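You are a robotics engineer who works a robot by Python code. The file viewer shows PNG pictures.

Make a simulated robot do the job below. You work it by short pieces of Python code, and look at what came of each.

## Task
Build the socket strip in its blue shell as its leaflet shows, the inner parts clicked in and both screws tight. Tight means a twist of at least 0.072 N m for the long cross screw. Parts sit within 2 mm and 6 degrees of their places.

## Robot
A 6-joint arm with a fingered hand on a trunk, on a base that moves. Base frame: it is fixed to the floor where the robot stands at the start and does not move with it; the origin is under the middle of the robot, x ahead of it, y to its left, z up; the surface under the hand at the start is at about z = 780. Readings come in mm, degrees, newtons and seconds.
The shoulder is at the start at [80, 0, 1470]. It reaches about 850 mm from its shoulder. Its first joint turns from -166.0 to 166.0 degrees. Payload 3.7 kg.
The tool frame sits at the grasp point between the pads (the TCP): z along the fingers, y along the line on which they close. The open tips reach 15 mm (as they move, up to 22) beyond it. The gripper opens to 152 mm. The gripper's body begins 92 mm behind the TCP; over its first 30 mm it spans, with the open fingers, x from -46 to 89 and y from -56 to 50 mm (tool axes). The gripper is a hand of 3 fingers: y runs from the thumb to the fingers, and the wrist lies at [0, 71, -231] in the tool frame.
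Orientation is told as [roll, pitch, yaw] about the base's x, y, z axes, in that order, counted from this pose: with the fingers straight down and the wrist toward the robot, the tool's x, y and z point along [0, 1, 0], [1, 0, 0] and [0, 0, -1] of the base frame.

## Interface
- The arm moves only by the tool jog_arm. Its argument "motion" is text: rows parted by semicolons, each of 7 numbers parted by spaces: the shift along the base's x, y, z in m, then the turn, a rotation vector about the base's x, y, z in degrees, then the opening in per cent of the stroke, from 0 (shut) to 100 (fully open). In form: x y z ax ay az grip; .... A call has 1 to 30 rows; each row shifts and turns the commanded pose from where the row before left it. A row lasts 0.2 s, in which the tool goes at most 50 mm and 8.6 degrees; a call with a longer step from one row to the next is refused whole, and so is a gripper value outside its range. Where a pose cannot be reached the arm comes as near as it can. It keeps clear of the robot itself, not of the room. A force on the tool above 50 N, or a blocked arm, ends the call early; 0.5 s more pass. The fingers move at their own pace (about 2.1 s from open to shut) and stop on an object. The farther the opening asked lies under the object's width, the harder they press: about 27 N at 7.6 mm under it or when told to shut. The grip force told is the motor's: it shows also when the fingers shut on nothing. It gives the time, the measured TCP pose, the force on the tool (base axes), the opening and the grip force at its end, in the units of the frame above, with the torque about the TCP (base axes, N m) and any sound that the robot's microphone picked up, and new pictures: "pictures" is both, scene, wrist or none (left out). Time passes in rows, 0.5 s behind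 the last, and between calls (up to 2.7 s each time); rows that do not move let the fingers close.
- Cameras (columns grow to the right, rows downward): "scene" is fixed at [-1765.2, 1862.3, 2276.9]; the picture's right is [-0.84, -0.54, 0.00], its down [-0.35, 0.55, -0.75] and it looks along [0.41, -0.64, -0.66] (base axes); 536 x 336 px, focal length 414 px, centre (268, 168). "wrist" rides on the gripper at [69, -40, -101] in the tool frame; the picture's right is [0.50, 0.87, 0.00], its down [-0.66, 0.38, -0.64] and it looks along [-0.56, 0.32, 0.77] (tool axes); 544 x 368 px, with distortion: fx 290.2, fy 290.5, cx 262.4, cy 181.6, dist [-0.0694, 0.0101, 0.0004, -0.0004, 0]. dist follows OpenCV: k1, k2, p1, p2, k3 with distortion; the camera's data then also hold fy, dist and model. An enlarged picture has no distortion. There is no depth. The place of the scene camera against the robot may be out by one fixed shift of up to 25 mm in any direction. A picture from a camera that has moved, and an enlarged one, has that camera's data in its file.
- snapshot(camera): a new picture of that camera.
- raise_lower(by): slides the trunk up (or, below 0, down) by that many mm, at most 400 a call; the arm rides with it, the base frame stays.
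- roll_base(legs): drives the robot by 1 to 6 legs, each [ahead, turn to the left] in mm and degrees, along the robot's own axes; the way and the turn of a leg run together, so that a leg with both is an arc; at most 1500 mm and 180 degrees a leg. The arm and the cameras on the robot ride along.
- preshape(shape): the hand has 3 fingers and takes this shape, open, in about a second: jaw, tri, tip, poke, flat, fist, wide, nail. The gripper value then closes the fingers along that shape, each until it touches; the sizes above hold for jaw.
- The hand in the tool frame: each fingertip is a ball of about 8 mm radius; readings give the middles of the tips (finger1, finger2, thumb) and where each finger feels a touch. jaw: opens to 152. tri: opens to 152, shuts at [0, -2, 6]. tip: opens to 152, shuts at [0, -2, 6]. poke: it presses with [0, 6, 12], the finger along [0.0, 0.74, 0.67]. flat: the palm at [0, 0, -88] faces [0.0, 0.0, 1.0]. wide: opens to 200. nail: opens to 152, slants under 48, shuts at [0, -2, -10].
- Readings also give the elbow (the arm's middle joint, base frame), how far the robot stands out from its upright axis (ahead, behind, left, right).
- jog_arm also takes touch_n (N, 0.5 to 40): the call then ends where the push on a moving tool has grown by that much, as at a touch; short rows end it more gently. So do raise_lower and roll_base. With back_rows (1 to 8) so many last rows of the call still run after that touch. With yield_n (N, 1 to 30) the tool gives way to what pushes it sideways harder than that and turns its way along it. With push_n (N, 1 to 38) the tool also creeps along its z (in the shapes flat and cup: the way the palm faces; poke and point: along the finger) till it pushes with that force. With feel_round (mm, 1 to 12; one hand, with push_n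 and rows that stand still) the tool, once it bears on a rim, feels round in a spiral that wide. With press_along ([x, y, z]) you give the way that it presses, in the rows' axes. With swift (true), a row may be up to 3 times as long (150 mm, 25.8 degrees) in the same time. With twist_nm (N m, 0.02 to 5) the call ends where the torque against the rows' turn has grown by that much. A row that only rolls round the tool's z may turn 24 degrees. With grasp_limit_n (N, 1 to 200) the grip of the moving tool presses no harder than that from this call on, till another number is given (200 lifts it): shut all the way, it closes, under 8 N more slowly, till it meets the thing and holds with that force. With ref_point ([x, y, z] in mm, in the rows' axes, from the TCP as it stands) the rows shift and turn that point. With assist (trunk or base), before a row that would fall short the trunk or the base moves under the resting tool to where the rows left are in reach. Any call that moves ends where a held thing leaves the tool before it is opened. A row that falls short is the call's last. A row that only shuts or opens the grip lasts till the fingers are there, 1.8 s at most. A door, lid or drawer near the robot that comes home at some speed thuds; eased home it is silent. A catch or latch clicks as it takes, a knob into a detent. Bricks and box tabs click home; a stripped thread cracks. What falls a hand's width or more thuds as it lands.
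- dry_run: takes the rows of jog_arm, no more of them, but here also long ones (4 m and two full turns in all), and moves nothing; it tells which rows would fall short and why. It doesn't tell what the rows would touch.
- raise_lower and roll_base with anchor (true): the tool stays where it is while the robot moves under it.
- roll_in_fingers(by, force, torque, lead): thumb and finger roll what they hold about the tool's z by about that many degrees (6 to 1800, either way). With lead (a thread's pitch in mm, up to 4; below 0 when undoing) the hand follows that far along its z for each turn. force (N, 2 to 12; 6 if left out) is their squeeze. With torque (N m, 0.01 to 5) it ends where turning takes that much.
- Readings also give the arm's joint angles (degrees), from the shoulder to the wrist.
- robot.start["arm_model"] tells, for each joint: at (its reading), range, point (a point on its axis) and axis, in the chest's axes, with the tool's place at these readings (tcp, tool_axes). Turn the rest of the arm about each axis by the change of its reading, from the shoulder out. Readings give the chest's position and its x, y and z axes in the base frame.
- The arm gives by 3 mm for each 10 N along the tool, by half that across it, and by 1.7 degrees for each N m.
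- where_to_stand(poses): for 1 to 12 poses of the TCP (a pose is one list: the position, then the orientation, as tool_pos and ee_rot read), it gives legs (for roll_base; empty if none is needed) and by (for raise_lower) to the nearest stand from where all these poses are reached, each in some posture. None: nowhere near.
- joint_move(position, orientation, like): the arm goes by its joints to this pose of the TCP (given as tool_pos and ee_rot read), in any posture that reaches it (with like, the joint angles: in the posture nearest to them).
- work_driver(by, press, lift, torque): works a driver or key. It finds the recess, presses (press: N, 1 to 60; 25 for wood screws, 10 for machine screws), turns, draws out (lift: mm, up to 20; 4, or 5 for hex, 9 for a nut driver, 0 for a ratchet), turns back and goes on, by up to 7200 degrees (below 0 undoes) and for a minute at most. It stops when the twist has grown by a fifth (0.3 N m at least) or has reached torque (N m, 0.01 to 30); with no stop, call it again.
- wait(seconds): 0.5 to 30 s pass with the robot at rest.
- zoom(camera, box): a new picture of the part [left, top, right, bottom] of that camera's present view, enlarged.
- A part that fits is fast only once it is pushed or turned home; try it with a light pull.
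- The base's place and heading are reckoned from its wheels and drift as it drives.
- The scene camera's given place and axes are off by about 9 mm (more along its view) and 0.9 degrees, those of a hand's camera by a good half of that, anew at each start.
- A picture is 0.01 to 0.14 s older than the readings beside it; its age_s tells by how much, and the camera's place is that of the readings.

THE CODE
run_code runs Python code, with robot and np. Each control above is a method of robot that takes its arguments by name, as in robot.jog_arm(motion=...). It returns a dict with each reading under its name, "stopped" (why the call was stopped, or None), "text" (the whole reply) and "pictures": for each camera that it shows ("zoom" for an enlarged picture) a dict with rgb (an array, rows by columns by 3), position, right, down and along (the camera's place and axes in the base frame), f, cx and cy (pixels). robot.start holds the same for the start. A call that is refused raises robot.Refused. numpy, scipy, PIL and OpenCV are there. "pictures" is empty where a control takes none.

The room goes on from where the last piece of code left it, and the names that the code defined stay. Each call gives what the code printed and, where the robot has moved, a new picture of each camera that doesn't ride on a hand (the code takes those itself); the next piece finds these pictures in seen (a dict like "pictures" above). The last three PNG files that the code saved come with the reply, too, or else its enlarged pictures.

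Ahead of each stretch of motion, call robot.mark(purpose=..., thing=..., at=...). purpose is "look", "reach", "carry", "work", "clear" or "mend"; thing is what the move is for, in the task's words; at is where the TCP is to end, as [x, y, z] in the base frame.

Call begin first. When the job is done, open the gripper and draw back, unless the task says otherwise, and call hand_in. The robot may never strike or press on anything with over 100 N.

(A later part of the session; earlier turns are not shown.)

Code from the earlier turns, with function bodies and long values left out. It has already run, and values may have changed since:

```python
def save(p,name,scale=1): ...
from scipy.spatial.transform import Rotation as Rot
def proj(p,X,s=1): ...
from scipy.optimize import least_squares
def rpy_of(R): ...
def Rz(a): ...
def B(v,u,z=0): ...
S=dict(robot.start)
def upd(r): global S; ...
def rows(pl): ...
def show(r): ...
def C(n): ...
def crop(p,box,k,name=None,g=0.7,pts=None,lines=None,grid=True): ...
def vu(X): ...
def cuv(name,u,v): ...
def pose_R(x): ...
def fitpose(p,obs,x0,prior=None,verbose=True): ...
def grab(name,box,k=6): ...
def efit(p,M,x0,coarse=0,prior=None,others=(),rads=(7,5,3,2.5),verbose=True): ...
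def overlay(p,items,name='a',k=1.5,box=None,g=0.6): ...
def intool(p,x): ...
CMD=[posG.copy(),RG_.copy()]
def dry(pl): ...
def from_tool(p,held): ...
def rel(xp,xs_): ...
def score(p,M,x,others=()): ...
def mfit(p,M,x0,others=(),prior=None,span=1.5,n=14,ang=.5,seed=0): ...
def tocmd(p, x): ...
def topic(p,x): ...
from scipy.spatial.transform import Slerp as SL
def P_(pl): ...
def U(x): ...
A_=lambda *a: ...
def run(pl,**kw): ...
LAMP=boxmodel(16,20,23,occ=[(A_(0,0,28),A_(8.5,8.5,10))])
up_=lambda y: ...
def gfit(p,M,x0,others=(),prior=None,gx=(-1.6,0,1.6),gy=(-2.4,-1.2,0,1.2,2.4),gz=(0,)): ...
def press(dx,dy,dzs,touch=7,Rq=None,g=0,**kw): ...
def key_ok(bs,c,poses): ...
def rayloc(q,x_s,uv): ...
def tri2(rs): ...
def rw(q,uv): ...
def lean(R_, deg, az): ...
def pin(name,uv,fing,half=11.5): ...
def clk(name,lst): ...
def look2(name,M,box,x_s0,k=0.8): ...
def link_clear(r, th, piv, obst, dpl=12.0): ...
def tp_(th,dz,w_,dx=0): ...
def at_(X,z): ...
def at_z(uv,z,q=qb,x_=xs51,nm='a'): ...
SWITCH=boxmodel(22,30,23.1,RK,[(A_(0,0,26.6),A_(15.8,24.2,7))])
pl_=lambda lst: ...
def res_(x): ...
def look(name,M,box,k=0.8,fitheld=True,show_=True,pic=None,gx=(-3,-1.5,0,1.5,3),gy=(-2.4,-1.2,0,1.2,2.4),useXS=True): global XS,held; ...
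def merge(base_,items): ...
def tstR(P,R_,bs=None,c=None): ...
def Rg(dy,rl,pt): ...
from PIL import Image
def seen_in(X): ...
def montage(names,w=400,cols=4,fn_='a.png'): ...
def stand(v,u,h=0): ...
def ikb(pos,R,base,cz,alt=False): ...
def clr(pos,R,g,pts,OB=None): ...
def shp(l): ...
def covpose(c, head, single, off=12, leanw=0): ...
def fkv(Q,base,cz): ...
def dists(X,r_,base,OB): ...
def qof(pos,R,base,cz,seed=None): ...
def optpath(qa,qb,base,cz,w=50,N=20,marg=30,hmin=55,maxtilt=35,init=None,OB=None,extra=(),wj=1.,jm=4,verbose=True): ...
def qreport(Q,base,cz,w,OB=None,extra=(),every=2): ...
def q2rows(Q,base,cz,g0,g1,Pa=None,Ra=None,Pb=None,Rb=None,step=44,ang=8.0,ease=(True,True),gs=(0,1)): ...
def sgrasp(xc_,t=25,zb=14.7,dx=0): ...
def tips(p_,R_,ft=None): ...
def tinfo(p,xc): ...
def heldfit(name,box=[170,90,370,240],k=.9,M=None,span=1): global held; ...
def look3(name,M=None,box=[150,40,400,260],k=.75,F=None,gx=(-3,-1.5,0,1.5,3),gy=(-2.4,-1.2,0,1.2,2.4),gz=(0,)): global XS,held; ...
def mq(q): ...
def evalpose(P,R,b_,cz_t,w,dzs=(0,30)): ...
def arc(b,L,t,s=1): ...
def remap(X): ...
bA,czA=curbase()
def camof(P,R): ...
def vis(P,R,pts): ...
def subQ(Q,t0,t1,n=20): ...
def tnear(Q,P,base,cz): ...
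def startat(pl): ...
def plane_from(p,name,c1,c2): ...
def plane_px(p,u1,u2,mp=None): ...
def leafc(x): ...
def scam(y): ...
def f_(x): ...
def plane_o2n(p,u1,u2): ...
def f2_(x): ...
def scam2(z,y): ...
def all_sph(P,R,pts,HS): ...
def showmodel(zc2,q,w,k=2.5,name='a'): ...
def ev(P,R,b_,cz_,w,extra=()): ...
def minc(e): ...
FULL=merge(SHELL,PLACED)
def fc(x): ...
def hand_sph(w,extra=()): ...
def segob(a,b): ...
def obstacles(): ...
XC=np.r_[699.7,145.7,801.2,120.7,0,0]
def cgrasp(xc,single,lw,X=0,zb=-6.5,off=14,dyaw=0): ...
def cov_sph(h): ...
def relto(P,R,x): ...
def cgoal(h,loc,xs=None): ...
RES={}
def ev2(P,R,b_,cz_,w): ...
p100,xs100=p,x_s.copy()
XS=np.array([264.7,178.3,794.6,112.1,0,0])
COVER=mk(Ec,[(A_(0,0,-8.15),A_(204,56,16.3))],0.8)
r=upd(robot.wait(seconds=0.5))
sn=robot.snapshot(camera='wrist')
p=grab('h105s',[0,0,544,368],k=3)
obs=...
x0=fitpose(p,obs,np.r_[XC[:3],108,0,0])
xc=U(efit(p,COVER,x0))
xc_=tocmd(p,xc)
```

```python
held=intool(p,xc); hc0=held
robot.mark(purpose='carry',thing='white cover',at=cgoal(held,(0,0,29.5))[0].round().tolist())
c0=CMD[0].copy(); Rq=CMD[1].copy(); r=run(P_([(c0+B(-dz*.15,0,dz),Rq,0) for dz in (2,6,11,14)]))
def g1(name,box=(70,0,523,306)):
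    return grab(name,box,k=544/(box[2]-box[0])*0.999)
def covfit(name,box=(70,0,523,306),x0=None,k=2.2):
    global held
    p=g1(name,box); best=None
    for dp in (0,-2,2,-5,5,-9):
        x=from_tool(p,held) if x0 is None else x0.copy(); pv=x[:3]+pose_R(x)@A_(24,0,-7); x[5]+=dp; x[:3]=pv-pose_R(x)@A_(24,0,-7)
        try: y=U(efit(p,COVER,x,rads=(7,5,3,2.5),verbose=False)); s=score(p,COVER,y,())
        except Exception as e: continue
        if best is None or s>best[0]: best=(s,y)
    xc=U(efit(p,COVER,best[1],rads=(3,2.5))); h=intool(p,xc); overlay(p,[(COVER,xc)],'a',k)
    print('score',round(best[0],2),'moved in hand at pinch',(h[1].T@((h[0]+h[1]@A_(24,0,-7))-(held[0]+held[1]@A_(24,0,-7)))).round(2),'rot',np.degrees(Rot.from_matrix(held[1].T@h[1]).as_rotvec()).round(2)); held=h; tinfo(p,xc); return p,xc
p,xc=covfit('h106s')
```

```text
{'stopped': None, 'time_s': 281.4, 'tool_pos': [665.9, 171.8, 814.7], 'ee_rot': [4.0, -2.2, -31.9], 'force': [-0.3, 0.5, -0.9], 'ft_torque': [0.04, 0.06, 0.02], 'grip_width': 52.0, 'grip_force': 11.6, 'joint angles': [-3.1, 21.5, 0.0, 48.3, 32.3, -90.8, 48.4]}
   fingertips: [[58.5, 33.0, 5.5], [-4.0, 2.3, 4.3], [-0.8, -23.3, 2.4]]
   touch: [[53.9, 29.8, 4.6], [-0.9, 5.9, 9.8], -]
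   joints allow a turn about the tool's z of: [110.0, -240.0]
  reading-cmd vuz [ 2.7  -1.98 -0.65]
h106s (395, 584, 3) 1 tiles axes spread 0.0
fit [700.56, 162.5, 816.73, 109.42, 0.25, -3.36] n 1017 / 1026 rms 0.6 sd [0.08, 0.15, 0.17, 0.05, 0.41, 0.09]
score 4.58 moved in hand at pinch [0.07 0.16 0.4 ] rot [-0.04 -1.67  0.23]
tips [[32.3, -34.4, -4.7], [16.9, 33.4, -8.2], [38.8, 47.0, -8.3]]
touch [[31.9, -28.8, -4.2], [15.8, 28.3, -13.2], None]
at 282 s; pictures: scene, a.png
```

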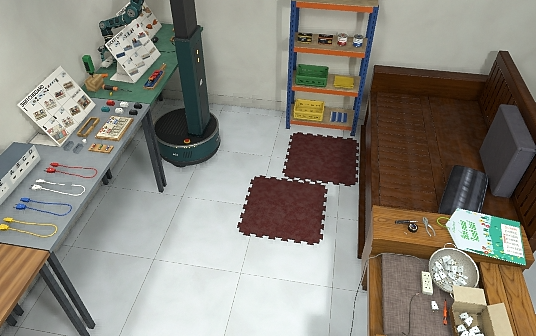

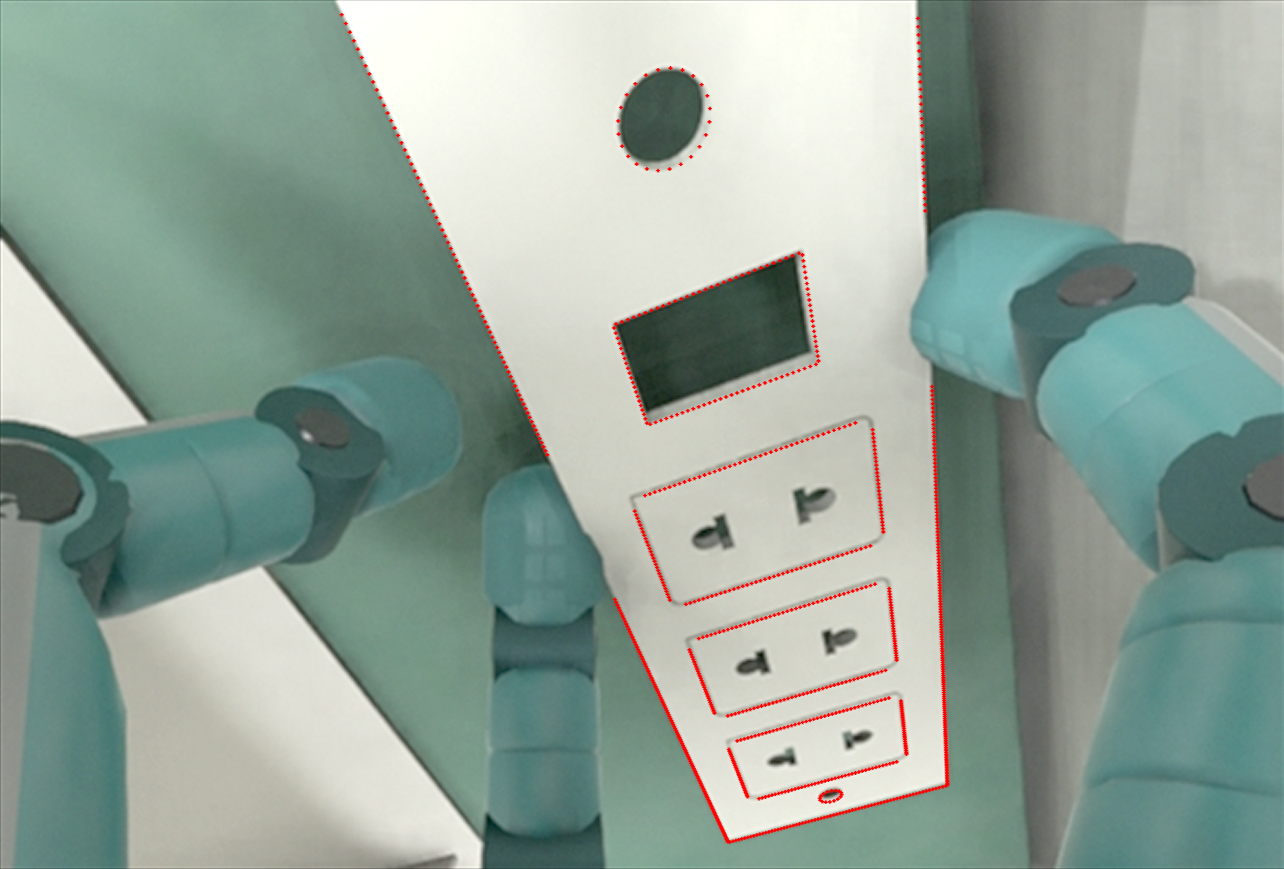

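```python
p,xc=covfit('h107s'); p,xc=covfit('h108s'); p,xc=covfit('h109s')
```

```text
h107s (395, 584, 3) 1 tiles axes spread 0.0
fit [700.67, 162.55, 816.76, 109.43, 0.28, -3.37] n 1016 / 1025 rms 0.59 sd [0.08, 0.15, 0.17, 0.05, 0.41, 0.1]
score 4.56 moved in hand at pinch [ 0.04 -0.01  0.04] rot [ 0.04 -0.01  0.01]
tips [[32.3, -34.4, -4.7], [16.8, 33.4, -8.2], [38.8, 47.0, -8.4]]
touch [[31.9, -28.8, -4.2], [15.7, 28.3, -13.3], None]
h108s (395, 584, 3) 1 tiles axes spread 0.0
fit [700.66, 162.55, 816.77, 109.43, 0.27, -3.37] n 1019 / 1027 rms 0.59 sd [0.08, 0.15, 0.17, 0.05, 0.41, 0.09]
score 4.58 moved in hand at pinch [0.01 0.   0.01] rot [-0.01 -0.   -0.  ]
tips [[32.3, -34.4, -4.7], [16.8, 33.4, -8.2], [38.8, 47.0, -8.4]]
touch [[31.9, -28.8, -4.2], [15.7, 28.3, -13.3], None]
h109s (395, 584, 3) 1 tiles axes spread 0.0
fit [700.67, 162.53, 816.74, 109.43, 0.25, -3.37] n 1018 / 1026 rms 0.6 sd [0.08, 0.15, 0.17, 0.05, 0.41, 0.1]
score 4.56 moved in hand at pinch [-0.02 -0.   -0.03] rot [-0.02  0.    0.  ]
tips [[32.3, -34.4, -4.7], [16.9, 33.4, -8.2], [38.8, 47.0, -8.4]]
touch [[31.9, -28.8, -4.2], [15.8, 28.3, -13.2], None]
at 288 s; pictures: a.png
```

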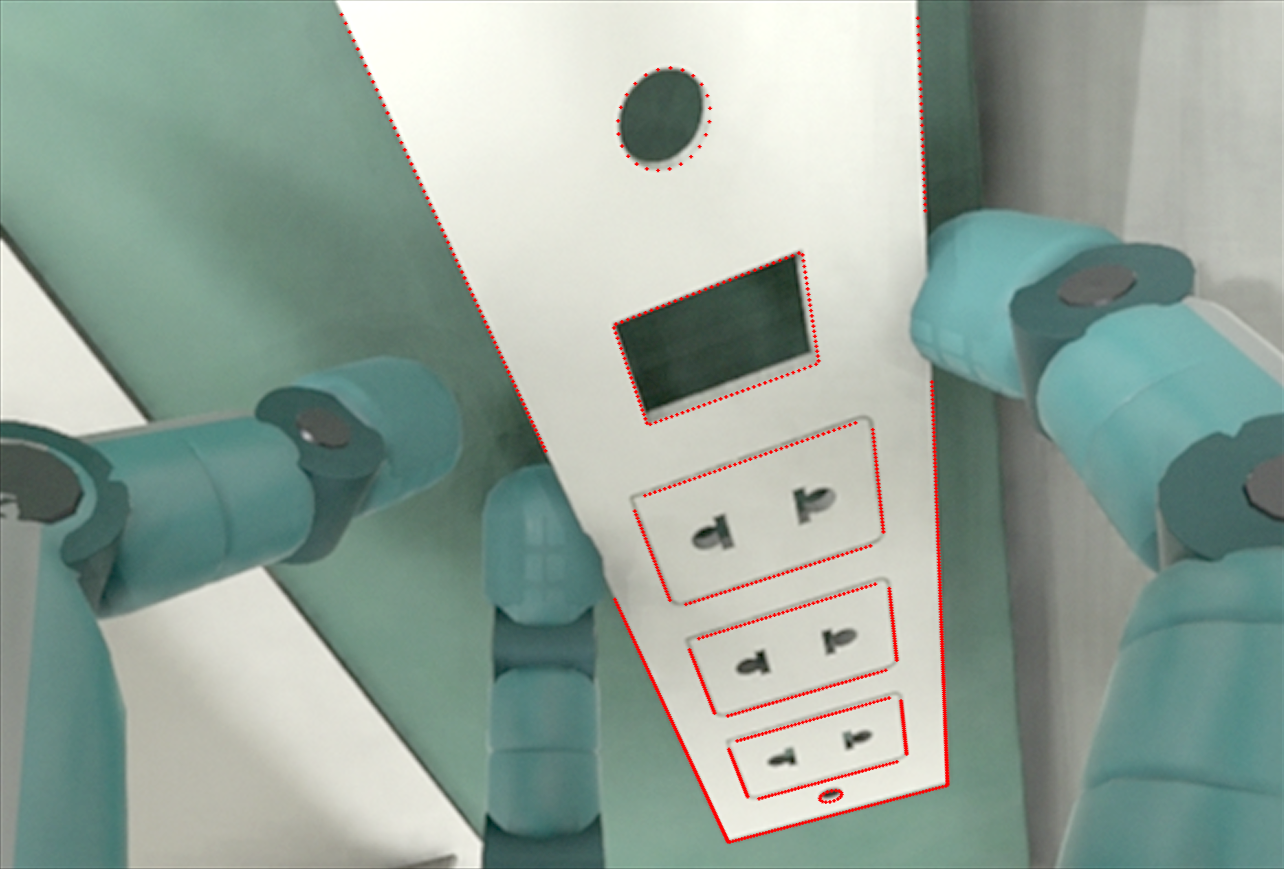

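```python
def hand_sph(w,extra=()):
    rs=[8+w/2]*3 if np.isscalar(w) else w;L=[]
    for (n,d),r in zip((('f1',[.866,.5,0]),('f2',[-.866,.5,0]),('th',[0,-1,0])),rs):
        sl_=np.radians(np.interp(r,[7,29,56,84],[32,21,6,-10]))
        d=np.array(d);L+=[(n,d*r+[0,0,6],10),(n+'k',d*(r+28*np.sin(sl_))+[0,0,6-28*np.cos(sl_)],12.5),(n+'m',d*(39+r*.45)+[0,0,-50],13.5),(n+'b',d*42+[0,0,-88],14),(n+'B',d*42+[0,0,-112],20)]
    L+=[('palm',[0,0,-125],42),('neck',[0,14,-162],38),('fl',[0,42,-197],46),('wrist',[0,71,-231],50),('cam',[72,-42,-110],21)]+list(extra)
    return [l[0] for l in L],np.array([l[1] for l in L],float),np.array([l[2] for l in L],float)
WR=(67,5,23); EX=cov_sph(held)
print('camera in cover',held[1].T@(A_(69,-40,-101)-held[0]))
for loc in ((0,-70,72),(0,0,56),(0,0,29.5)): print(loc,rpy_of(cgoal(held,loc)[1]).round(1),ev(*cgoal(held,loc),bA,czA,WR,EX))
qa=qof(CMD[0],CMD[1],bA,czA,S['joint angles']); qb=qof(*cgoal(held,(0,-70,72)),bA,czA)
Qv=optpath(qa,qb,bA,czA,w=WR,hmin=55,init=list(RES['f1'][2:-2:3]),N=20,maxtilt=40,marg=32,extra=EX)
P,R,_=fkv(Qv,bA,czA); print([np.degrees(Rot.from_matrix(r_@held[1]).as_euler('xyz')).round().astype(int).tolist() for r_ in R[::2]])
pl=q2rows(Qv,bA,czA,0,0,step=26,ang=5); print(len(pl)); dry(pl)
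```

```text
camera in cover [100.39  11.45  95.49]
(0, -70, 72) [  1.9  -4.9 -29.1] ([-74, -14, 103, 29, -69, 118], 0.0, {'leaf1': (41, 'f1')})
(0, 0, 56) [  1.9  -4.9 -29.1] ([-94, -15, 101, 22, -58, 135], 0.0, {})
(0, 0, 29.5) [  1.9  -4.9 -29.1] ([-94, -14, 94, 24, -52, 132], 0.0, {})
cost 2710
  [679, -92, 815] [4, -2, -32] [-3, 21, 49, 33, -91, 49] {'leaf1': (7, 'fore2'), 'wall': (8, 'f1m'), 'table': (7, 'cv-92_-18')}
  [667, -71, 867] [3, -2, -34] [-6, 15, 70, 35, -102, 63] {'leaf1': (23, 'fore2'), 'wall': (18, 'f1m'), 'table': (58, 'cv-92_-18')}
  [659, -39, 926] [2, -3, -37] [-12, 13, 87, 37, -108, 79] {'leaf1': (34, 'thB'), 'wall': (26, 'f1m')}
  [656, 0, 989] [5, -6, -41] [-19, 13, 101, 37, -111, 93] {'leaf1': (33, 'thm'), 'wall': (32, 'cv92_-18')}
  [649, 44, 1050] [13, -9, -44] [-29, 13, 115, 33, -111, 104] {'leaf1': (36, 'thk'), 'wall': (38, 'cv92_-18')}
  [619, 85, 1096] [20, -10, -46] [-40, 13, 126, 26, -111, 112] {'leaf1': (34, 'cv-92_18')}
  [563, 110, 1104] [21, -10, -45] [-50, 10, 132, 21, -111, 120] {'leaf1': (35, 'cv-92_18')}
  [499, 118, 1068] [16, -9, -41] [-59, 4, 132, 21, -106, 124] {'leaf1': (33, 'cv30_-18')}
  [444, 115, 1006] [10, -8, -36] [-65, -4, 126, 22, -97, 125] {'leaf1': (40, 'f1'), 'strut0': (40, 'cv-60_-18')}
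  [396, 104, 934] [5, -7, -32] [-69, -10, 116, 25, -84, 122] {'leaf1': (41, 'f1')}
  [351, 86, 863] [2, -5, -29] [-74, -14, 103, 29, -69, 118] {'leaf1': (41, 'f1'), 'table': (61, 'cv-92_-18')}
[[0, -3, 109], [2, -3, 107], [1, -2, 104], [-3, -1, 101], [-11, -3, 99], [-18, -6, 99], [-18, -7, 100], [-14, -5, 103], [-9, -2, 106], [-4, 0, 109], [0, 0, 112]]
31
every row is in reach
at 291 s; pictures: scene
```

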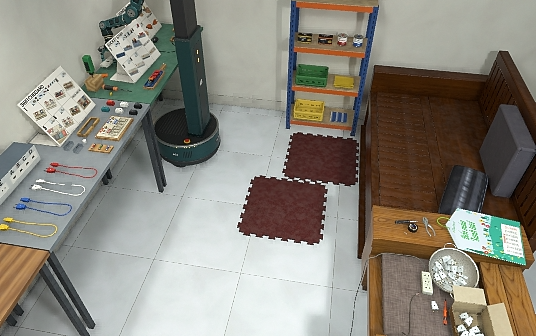

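```python
r=run(startat(pl))
p,xc=covfit('h110s',box=(0,0,543,367),k=2.2)
```

```text
{'stopped': None, 'time_s': 299.6, 'tool_pos': [292.2, 212.3, 860.7], 'ee_rot': [1.8, -5.0, -29.0], 'force': [0.3, -0.9, 0.3], 'ft_torque': [-0.01, 0.04, -0.02], 'grip_width': 51.5, 'grip_force': 11.9, 'joint angles': [-74.1, -14.0, 0.0, 103.1, 29.8, -69.4, 117.3]}
   fingertips: [[57.3, 33.6, 5.4], [-4.0, 2.3, 4.3], [-0.8, -23.3, 2.4]]
   touch: [[52.5, 30.0, 5.3], [0.7, 4.1, 9.0], -]
   joints allow a turn about the tool's z of: [30.0, -70.0]
  reading-cmd vuz [ 0.32 -0.19 -1.94]
h110s (400, 592, 3) 1 tiles axes spread 0.0
fit [329.72, 204.83, 863.18, 112.85, 2.39, -2.03] n 1009 / 1025 rms 0.63 sd [0.11, 0.2, 0.21, 0.06, 0.49, 0.12]
score 4.33 moved in hand at pinch [ 0.62 -0.12  0.03] rot [ 2.23 -2.01  0.79]
tips [[30.1, -33.7, -3.5], [16.6, 33.5, -9.3], [38.8, 46.9, -10.7]]
touch [[29.9, -27.8, -4.1], [17.8, 28.2, -13.5], None]
at 301 s; pictures: scene, a.png
```

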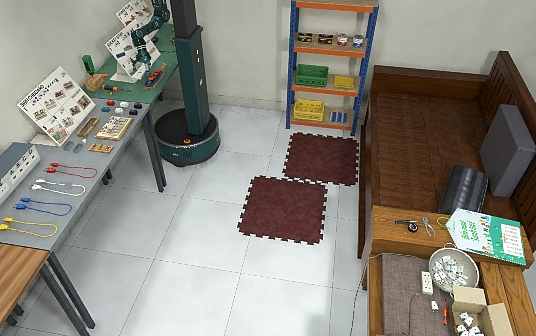

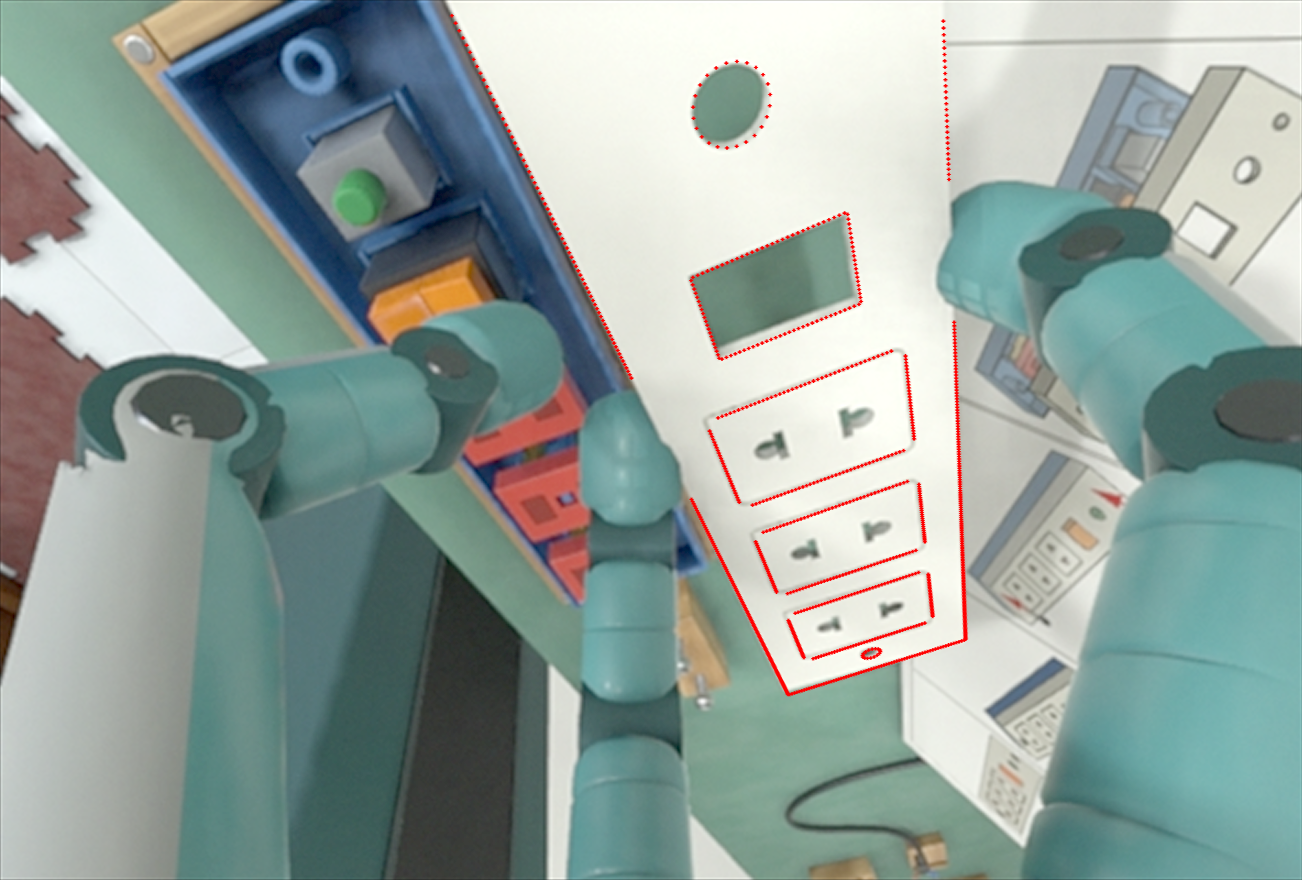

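```python
p=grab('h111s',[50,0,395,300],k=3)
xh=U(mfit(p,COVER,from_tool(p,held),n=4,span=.6)); h=intool(p,xh); print('rot',np.degrees(Rot.from_matrix(held[1].T@h[1]).as_rotvec()).round(2)); held=h
x_s=gfit(p,FULL,np.array(XS),others=[(COVER,xh)],prior=lambda y: np.array([y[4]/0.15,y[5]/0.3]),gx=(-3,-1.5,0,1.5,3),gy=(-3,-1.5,0,1.5,3),gz=(-1.5,0,1.5))
rel(xh,x_s); XSc=tocmd(p,x_s); print(XSc); overlay(p,[(COVER,xh),(FULL,x_s)],'a',1.1)
```

```text
h111s (952, 1100, 3) 6 tiles axes spread 0.00010000000000000286
scores [4.28, 4.21, 4.17, 3.83]
fit [329.67, 204.0, 861.9, 112.72, 0.41, -1.67] n 793 / 804 rms 0.72 sd [0.04, 0.09, 0.1, 0.03, 0.21, 0.06]
rot [-1.98  0.36 -0.15]
scores [4.04, 4.03, 4.02, 4.02, 4.01, 4.0, 3.97, 3.0]
fit [264.55, 178.22, 793.27, 112.23, -0.15, -0.07] n 2105 / 2161 rms 0.8 sd [0.04, 0.04, 0.07, 0.03, 0.09, 0.05]
part in shell: xyz [-0.69, -70.22, 68.45] rot xyz [0.56, -1.59, 0.48]
[265.04 178.64 795.67 112.22  -0.32  -0.07]
at 306 s; pictures: a.png
```

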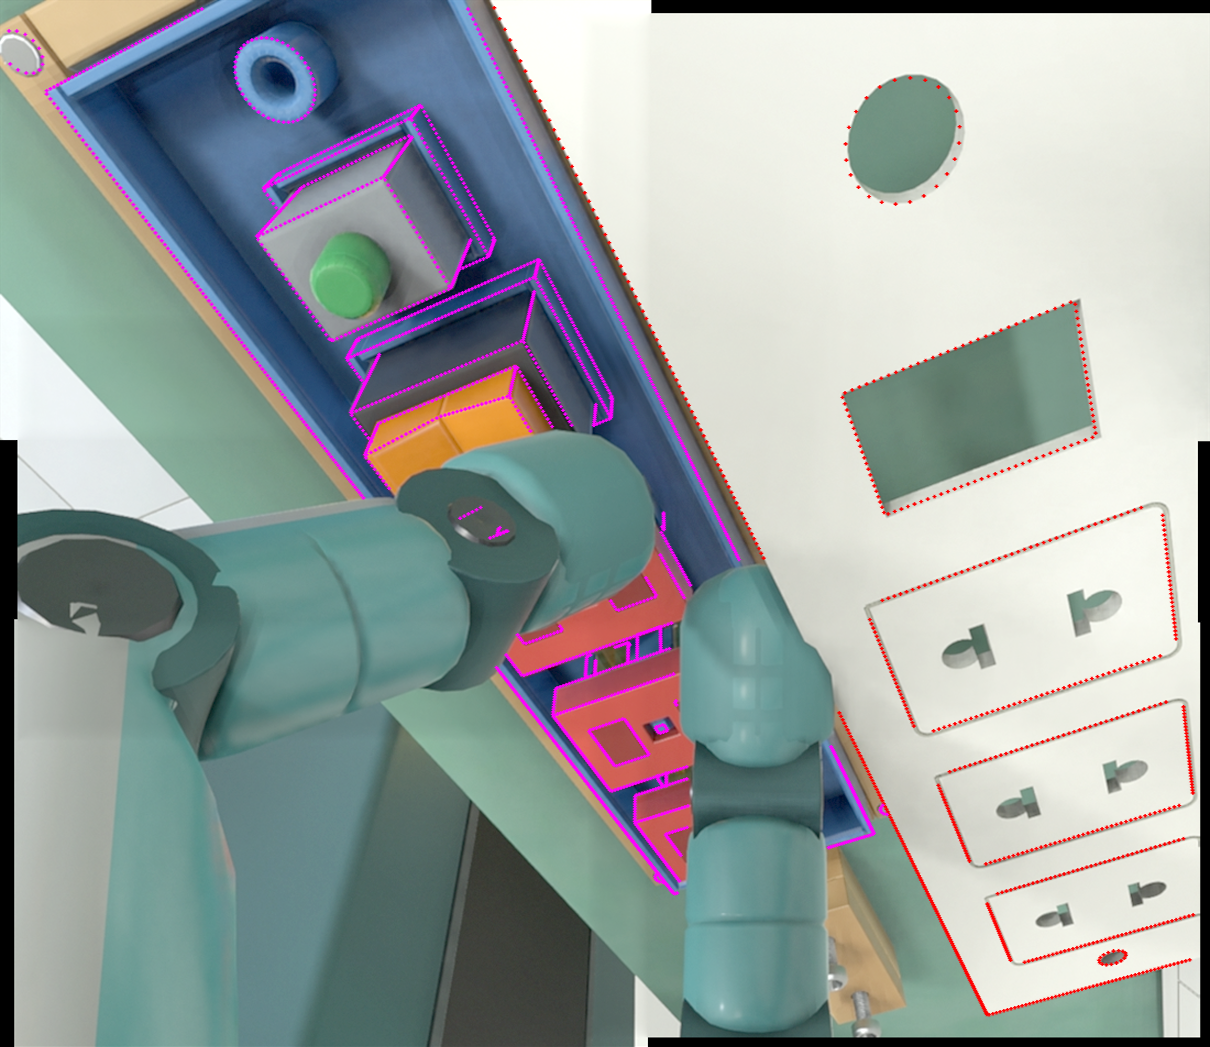

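```python
XS=np.r_[XSc[:2],795.0,112.2,0,0]
pts_=[(0,-64,68),(0,-46,65),(0,-24,62),(0,-8,60),(0,-1,57),(0,0,51),(0,0,45),(0,0,42)]
Rt_=cgoal(held,(0,0,42))[1]; sl_=SL([0,1],Rot.from_matrix([CMD[1],Rt_])); pl=[]
for i,l in enumerate(pts_):
    Rq=sl_(min(1,(i+1)/4)).as_matrix(); pl.append((shp(l)-Rq@held[0],Rq,0))
pl=P_(pl); print(rows(pl)[:2]); r=run(pl)
p=grab('h112s',[200,0,470,300],k=3)
xh=U(mfit(p,COVER,from_tool(p,held),n=4,span=.6)); h=intool(p,xh); print('rot',np.degrees(Rot.from_matrix(held[1].T@h[1]).as_rotvec()).round(2)); held=h
x_s=topic(p,XS); rel(xh,x_s)
ring=lambda c,r_: np.array([x_s[:3]+pose_R(x_s)@(np.array(c)+A_(r_*np.cos(t),r_*np.sin(t),0)) for t in np.linspace(0,2*np.pi,25)])
overlay(p,[(COVER,xh)],'a',1.1)
crop(p,(0,0,p['rgb'].shape[1],430),1.6,'b',lines=[ring((70.3,0,34),3.2),np.array([x_s[:3]+pose_R(x_s)@(e+A_(40.5,-.4,.9)) for e in (A_(7.5,-11.5,33),A_(7.5,11.5,33),A_(-7.5,11.5,33),A_(-7.5,-11.5,33),A_(7.5,-11.5,33))])])
print([ (a.round(1).tolist(),b_.round(1).tolist()) for a,b_ in SWITCH['E'] if min(a[2],b_[2])>25]); print(LAMP['occ'])
```

```text
['-0.00566 -0.00144 -0.00170 -0.360 -0.214 -0.127 0.00', '-0.01664 -0.00673 -0.00319 -0.360 -0.214 -0.127 0.00']
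{'stopped': None, 'time_s': 310.0, 'tool_pos': [230.0, 186.5, 832.9], 'ee_rot': [1.2, -6.4, -29.5], 'force': [0.1, -0.3, -0.3], 'ft_torque': [-0.01, 0.03, 0.02], 'grip_width': 51.5, 'grip_force': 12.0, 'joint angles': [-93.4, -13.7, 0.0, 97.1, 22.2, -56.8, 135.2]}
   fingertips: [[57.3, 33.6, 5.4], [-4.0, 2.3, 4.3], [-0.8, -23.3, 2.4]]
   touch: [[52.7, 29.8, 5.4], [1.1, 5.7, 8.7], -]
   joints allow a turn about the tool's z of: [20.0, -100.0]
  reading-cmd vuz [ 2.61 -1.56 -1.46]
h112s (951, 862, 3) 6 tiles axes spread 0.00019999999999999185
scores [4.02, 4.01, 3.97, 3.96]
fit [266.22, 180.17, 837.15, 112.41, 0.28, -0.64] n 1027 / 1027 rms 0.68 sd [0.04, 0.06, 0.07, 0.02, 0.17, 0.04]
rot [ 0.24 -0.53  0.16]
part in shell: xyz [0.48, -0.34, 42.69] rot xyz [0.24, -0.54, 0.16]
[([-7.9, 12.1, 33.1], [7.9, 12.1, 33.1]), ([7.9, 12.1, 33.1], [7.9, 0.0, 30.2]), ([-7.9, 12.1, 33.1], [-7.9, 0.0, 30.2]), ([-7.9, -12.1, 33.1], [7.9, -12.1, 33.1]), ([7.9, -12.1, 33.1], [7.9, 0.0, 30.2]), ([-7.9, -12.1, 33.1], [-7.9, 0.0, 30.2])]
[(array([ 0. ,  0. , 11.5]), array([16., 20., 23.])), (array([ 0.,  0., 28.]), array([ 8.5,  8.5, 10. ]))]
at 314 s; pictures: scene, a.png, b.png
```

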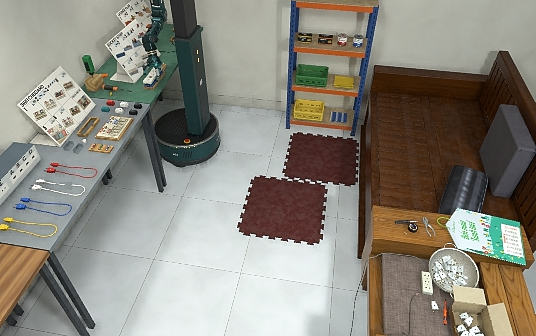

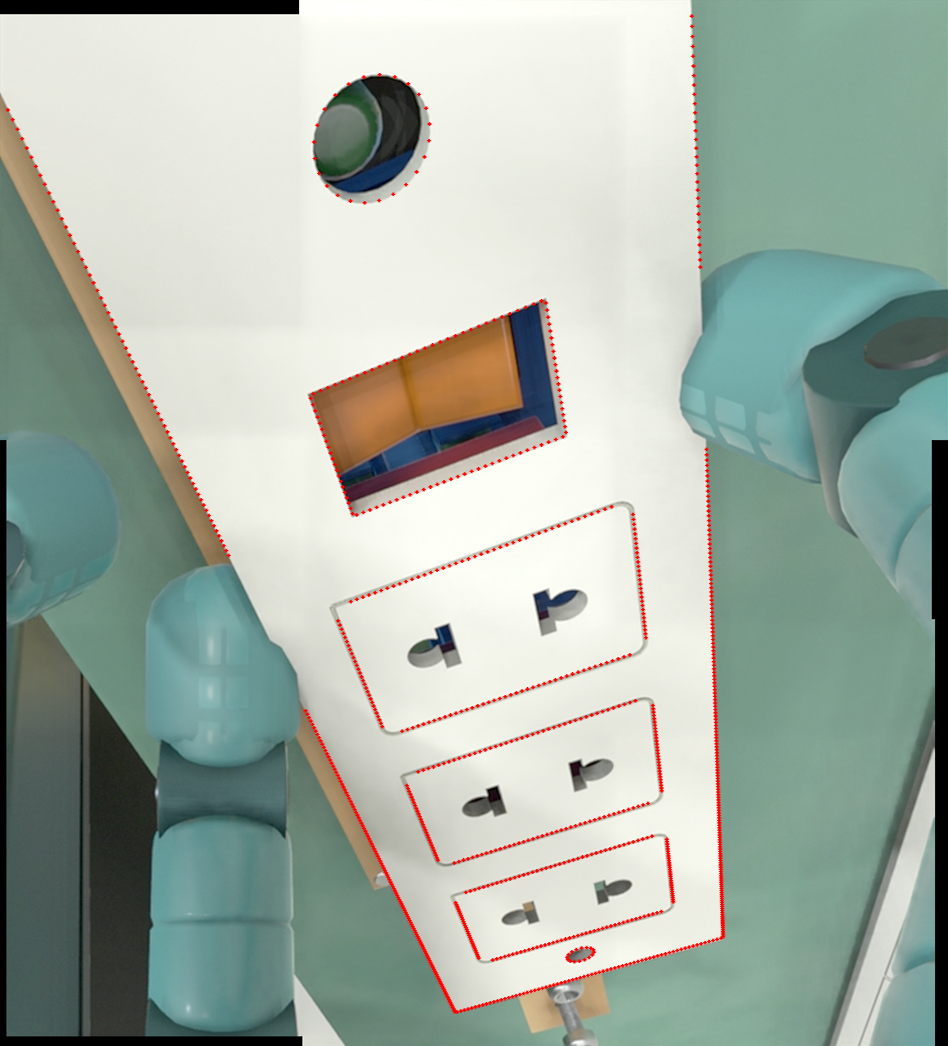

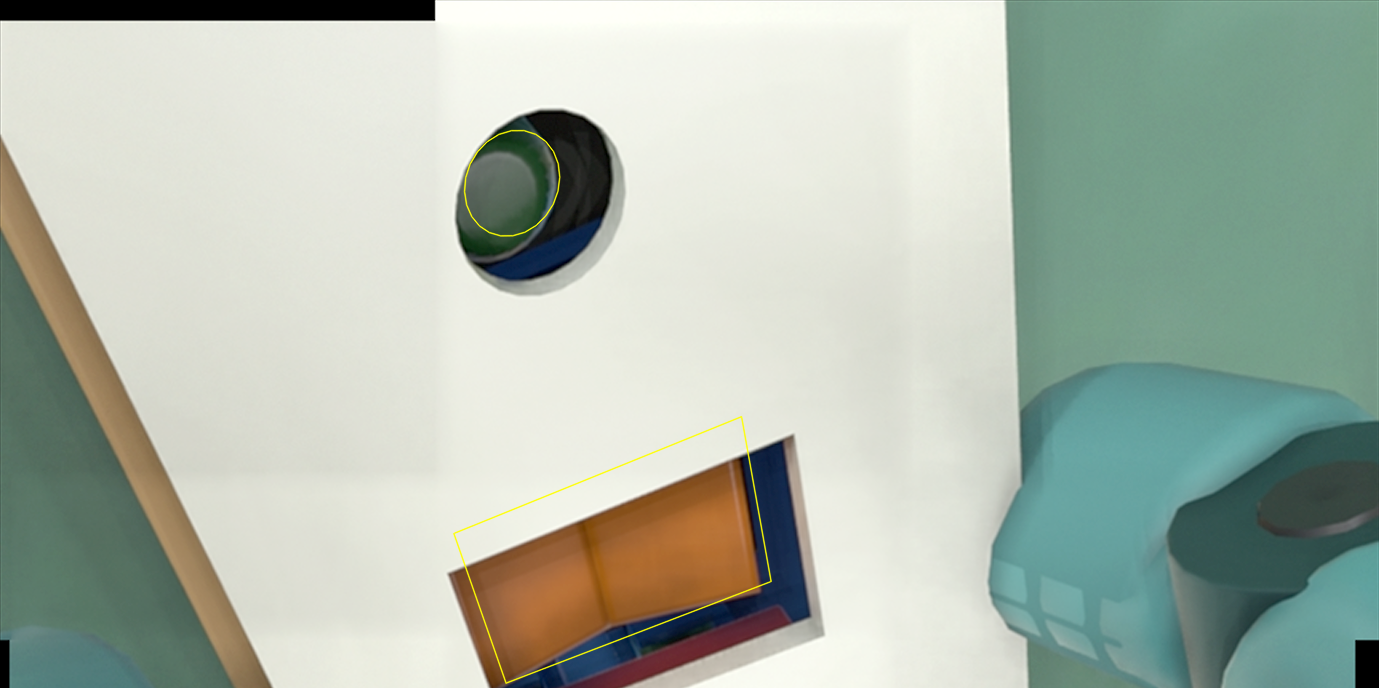

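```python
def locz(p_,x_,uv,z):
    R=pose_R(x_); o,d=rw(p_,uv); o=R.T@(o-x_[:3]); d=R.T@d; return o+d*(z-o[2])/d[2]
ne=[locz(p100,xs100,np.array(c)/.8,3) for c in [(214,503),(94,2),(750,497),(850,2)]]; print(np.round(ne,2))
p111=C('h111s'); xs111=topic(p111,XSc) if False else None
Yn=(ne[0][1]+ne[1][1])/2
ob=clk('b',[((70.3,0,34.3),(497,189)),((32.6,-12.5,34),(761,593)),((32.6,-.4,31.1),(611,623)),((19,-18,17.05),(779,606))])+clk('a',[((ne[0][0],ne[0][1],3),(374,889))])
ed=[cuv('a',*c) for c in [(1,156),(208,563),(301,742)]]
def fs(x):
    xx=np.r_[x,0,0] if len(x)==4 else x
    r1=(proj(p,np.array([o[0] for o in ob])@pose_R(xx).T+xx[:3])-np.array([o[1] for o in ob])).ravel()/2
    r2=np.array([locz(p,xx,e,3)[1]-Yn for e in ed])/.4
    return np.r_[r1,r2,(xx[2]-x_s[2])/.7,(xx[4]-x_s[4])/.3,(xx[5]-x_s[5])/.3]
so=least_squares(fs,x_s); print(so.x.round(2),so.fun.round(1)); o=rel(xh,so.x); XSn=tocmd(p,so.x); print(XSn)
for X in (92,41,-92): print(X,(pose_R(so.x).T@(xh[:3]+pose_R(xh)@A_(X,0,-17)-so.x[:3])).round(2))
```

```text
[[-110.28   36.8     3.  ]
 [ -45.01   36.65    3.  ]
 [-110.34  -36.43    3.  ]
 [ -46.33  -35.97    3.  ]]
[264.67 179.14 794.54 112.01  -0.09  -0.09] [-0.7  1.2  0.5 -1.   0.4  0.9  0.4 -2.  -0.4  0.5  0.5  0.1 -1.1  0.1 -0.5  0. ]
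part in shell: xyz [0.44, -1.89, 42.61] rot xyz [0.37, -0.55, 0.4]
[263.68 178.13 795.08 111.96  -0.14   0.01]
92 [92.6  -1.14 26.49]
41 [41.6  -1.49 26.  ]
-92 [-91.39  -2.43  24.73]
at 314 s; pictures: none, as the robot has not moved
```

```python
XS=np.r_[XSn[:4],0,0]
def cpress(dx,dy,dzs,dyaw=0,dpitch=0,droll=0,**kw):
    Rs_=Rz(XS[3]); c=CMD[0]+CMD[1]@held[0]; Rq=Rs_@Rot.from_euler('xyz',[droll,dpitch,dyaw],degrees=True).as_matrix()@Rs_.T@CMD[1]
    return run(P_([(c+Rs_@A_(dx,dy,-dz)-Rq@held[0],Rq,0) for dz in dzs]),**kw)
r=cpress(-0.55,1.5,(1,3,5),dyaw=-0.38,dpitch=0.4,droll=-.2)
def clook(name):
    global held,p,xh,x_s
    p=grab(name,[200,0,470,300],k=3)
    xh=U(mfit(p,COVER,from_tool(p,held),n=4,span=.6)); h=intool(p,xh); print('rot',np.degrees(Rot.from_matrix(held[1].T@h[1]).as_rotvec()).round(2)); held=h
    x_s=topic(p,XS); rel(xh,x_s); W=lambda L: np.array([x_s[:3]+pose_R(x_s)@np.array(l,float) for l in L])
    L=[W([(70.3+2.6*np.cos(t),2.6*np.sin(t),34.3) for t in np.linspace(0,2*np.pi,25)]),W([(48.4,-12.5,34),(32.6,-12.5,34),(32.6,-.4,31.1),(32.6,11.7,34),(48.4,11.7,34)]),W([(110,36.7,3),(-110.3,36.7,3),(-110.3,30,3)])]
    crop(p,(0,0,p['rgb'].shape[1],p['rgb'].shape[0]),1.1,'a',lines=L); crop(p,(0,0,p['rgb'].shape[1],500),1.6,'b',lines=L)
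clook('h113s')
```

```text
{'stopped': None, 'time_s': 317.2, 'tool_pos': [228.8, 185.1, 828.2], 'ee_rot': [1.0, -6.8, -29.9], 'force': [0.6, 0.5, -0.3], 'ft_torque': [-0.01, 0.03, 0.0], 'grip_width': 51.5, 'grip_force': 12.3, 'joint angles': [-94.0, -13.2, 0.0, 95.6, 21.8, -55.9, 136.1]}
   fingertips: [[57.3, 33.6, 5.4], [-4.0, 2.3, 4.3], [-0.8, -23.3, 2.4]]
   touch: [[53.0, 30.3, 5.0], [0.8, 5.0, 9.0], -]
   joints allow a turn about the tool's z of: [20.0, -100.0]
  reading-cmd vuz [ 2.32 -2.05 -0.89]
h113s (951, 862, 3) 6 tiles axes spread 9.999999999998899e-05
scores [4.08, 3.97, 3.97, 3.94]
fit [265.59, 178.82, 831.27, 111.85, 0.25, -0.26] n 1009 / 1009 rms 0.66 sd [0.04, 0.07, 0.07, 0.02, 0.17, 0.04]
rot [ 0.12 -0.04  0.01]
part in shell: xyz [-0.07, -0.33, 37.63] rot xyz [0.16, -0.18, 0.04]
at 321 s; pictures: scene, a.png, b.png
```

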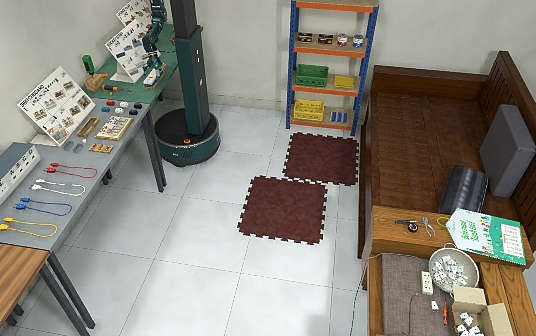

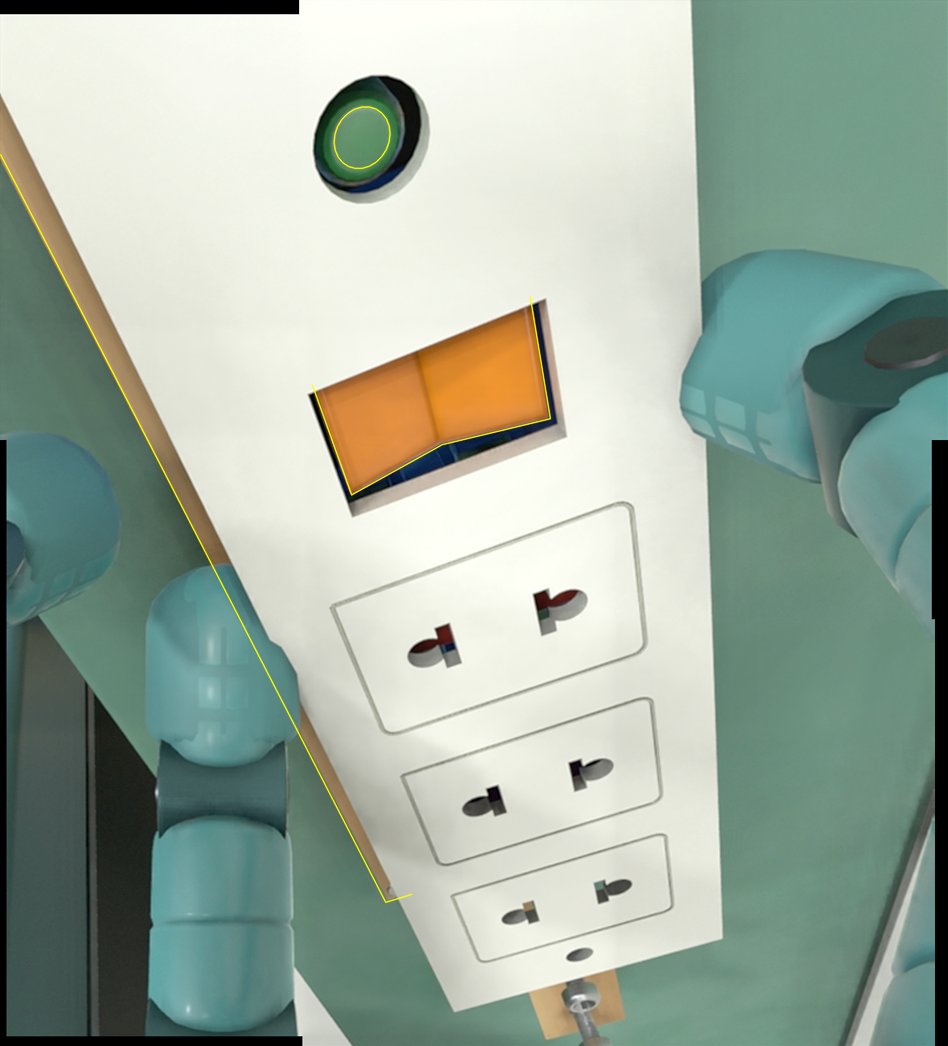

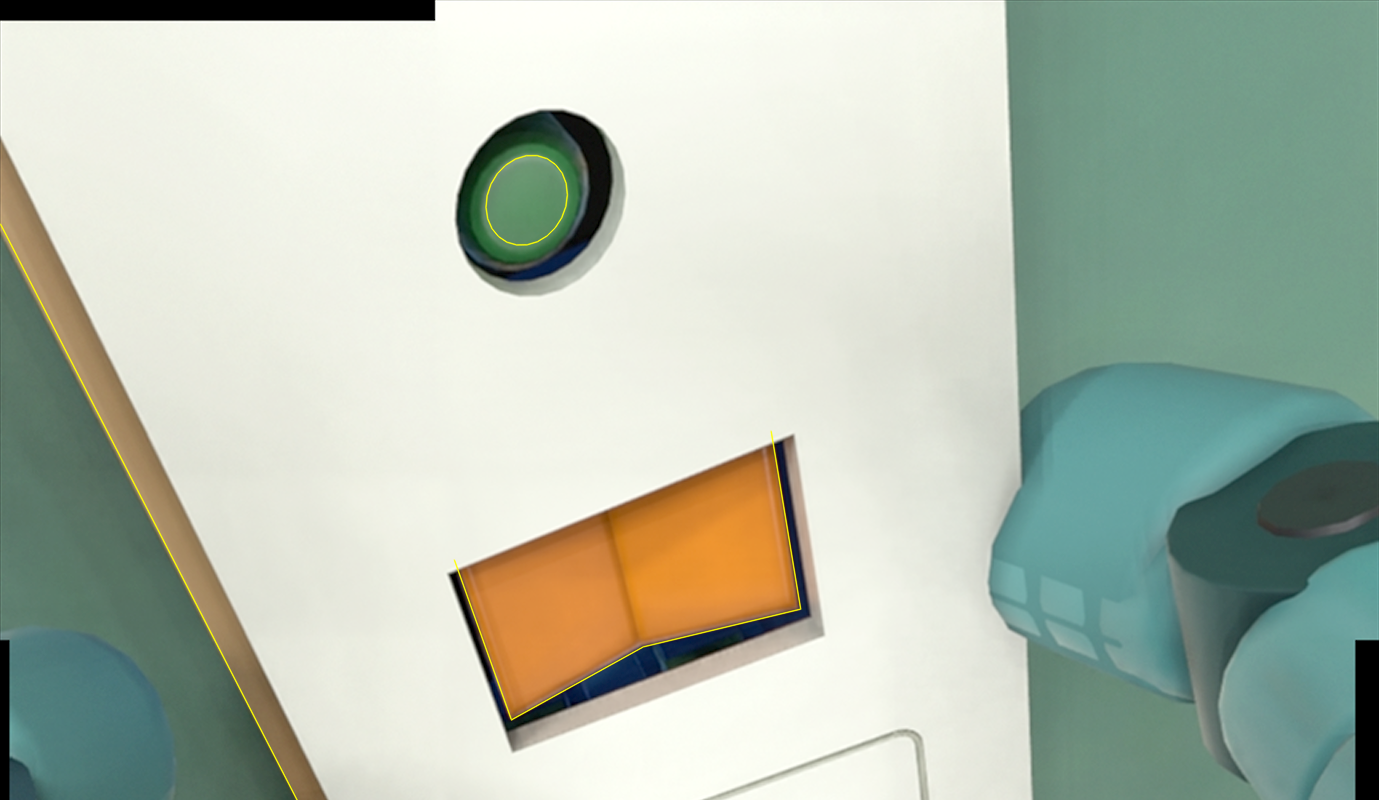

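```python
robot.mark(purpose='work',thing='white cover',at=(CMD[0]-A_(0,0,8)).round().tolist())
r=cpress(-0.2,0.1,(1.2,2.5,3.8,5,6.2,7.4,8.6,9.6,10.6),touch_n=7)
clook('h114s')
z2=robot.zoom(camera='scene',box=[135,72,175,100])['pictures']['zoom']; save(z2,'b.png',2.4)
```

```text
{'stopped': None, 'time_s': 324.3, 'tool_pos': [226.9, 186.9, 819.7], 'ee_rot': [1.2, -6.7, -30.0], 'force': [0.3, -1.6, 5.0], 'ft_torque': [0.01, -0.13, 0.01], 'grip_width': 51.5, 'grip_force': 12.0, 'joint angles': [-94.2, -12.7, 0.0, 93.1, 22.1, -53.9, 135.4]}
   fingertips: [[57.0, 32.8, 4.5], [-3.2, 1.9, 3.9], [-0.8, -23.3, 2.4]]
   touch: [[54.5, 30.1, 4.5], [0.9, 5.7, 9.1], -]
   joints allow a turn about the tool's z of: [20.0, -110.0]
  reading-cmd vuz [1.35 0.54 1.21]
h114s (951, 862, 3) 6 tiles axes spread 0.0
scores [3.8, 3.8, 3.8, 3.79]
fit [264.41, 177.22, 822.72, 111.92, 0.06, -0.26] n 965 / 1005 rms 0.76 sd [0.04, 0.08, 0.07, 0.02, 0.18, 0.04]
rot [-0.01  0.07  0.02]
part in shell: xyz [0.09, -0.36, 27.45] rot xyz [0.15, -0.11, 0.06]
at 331 s; pictures: scene, a.png, b.png
```

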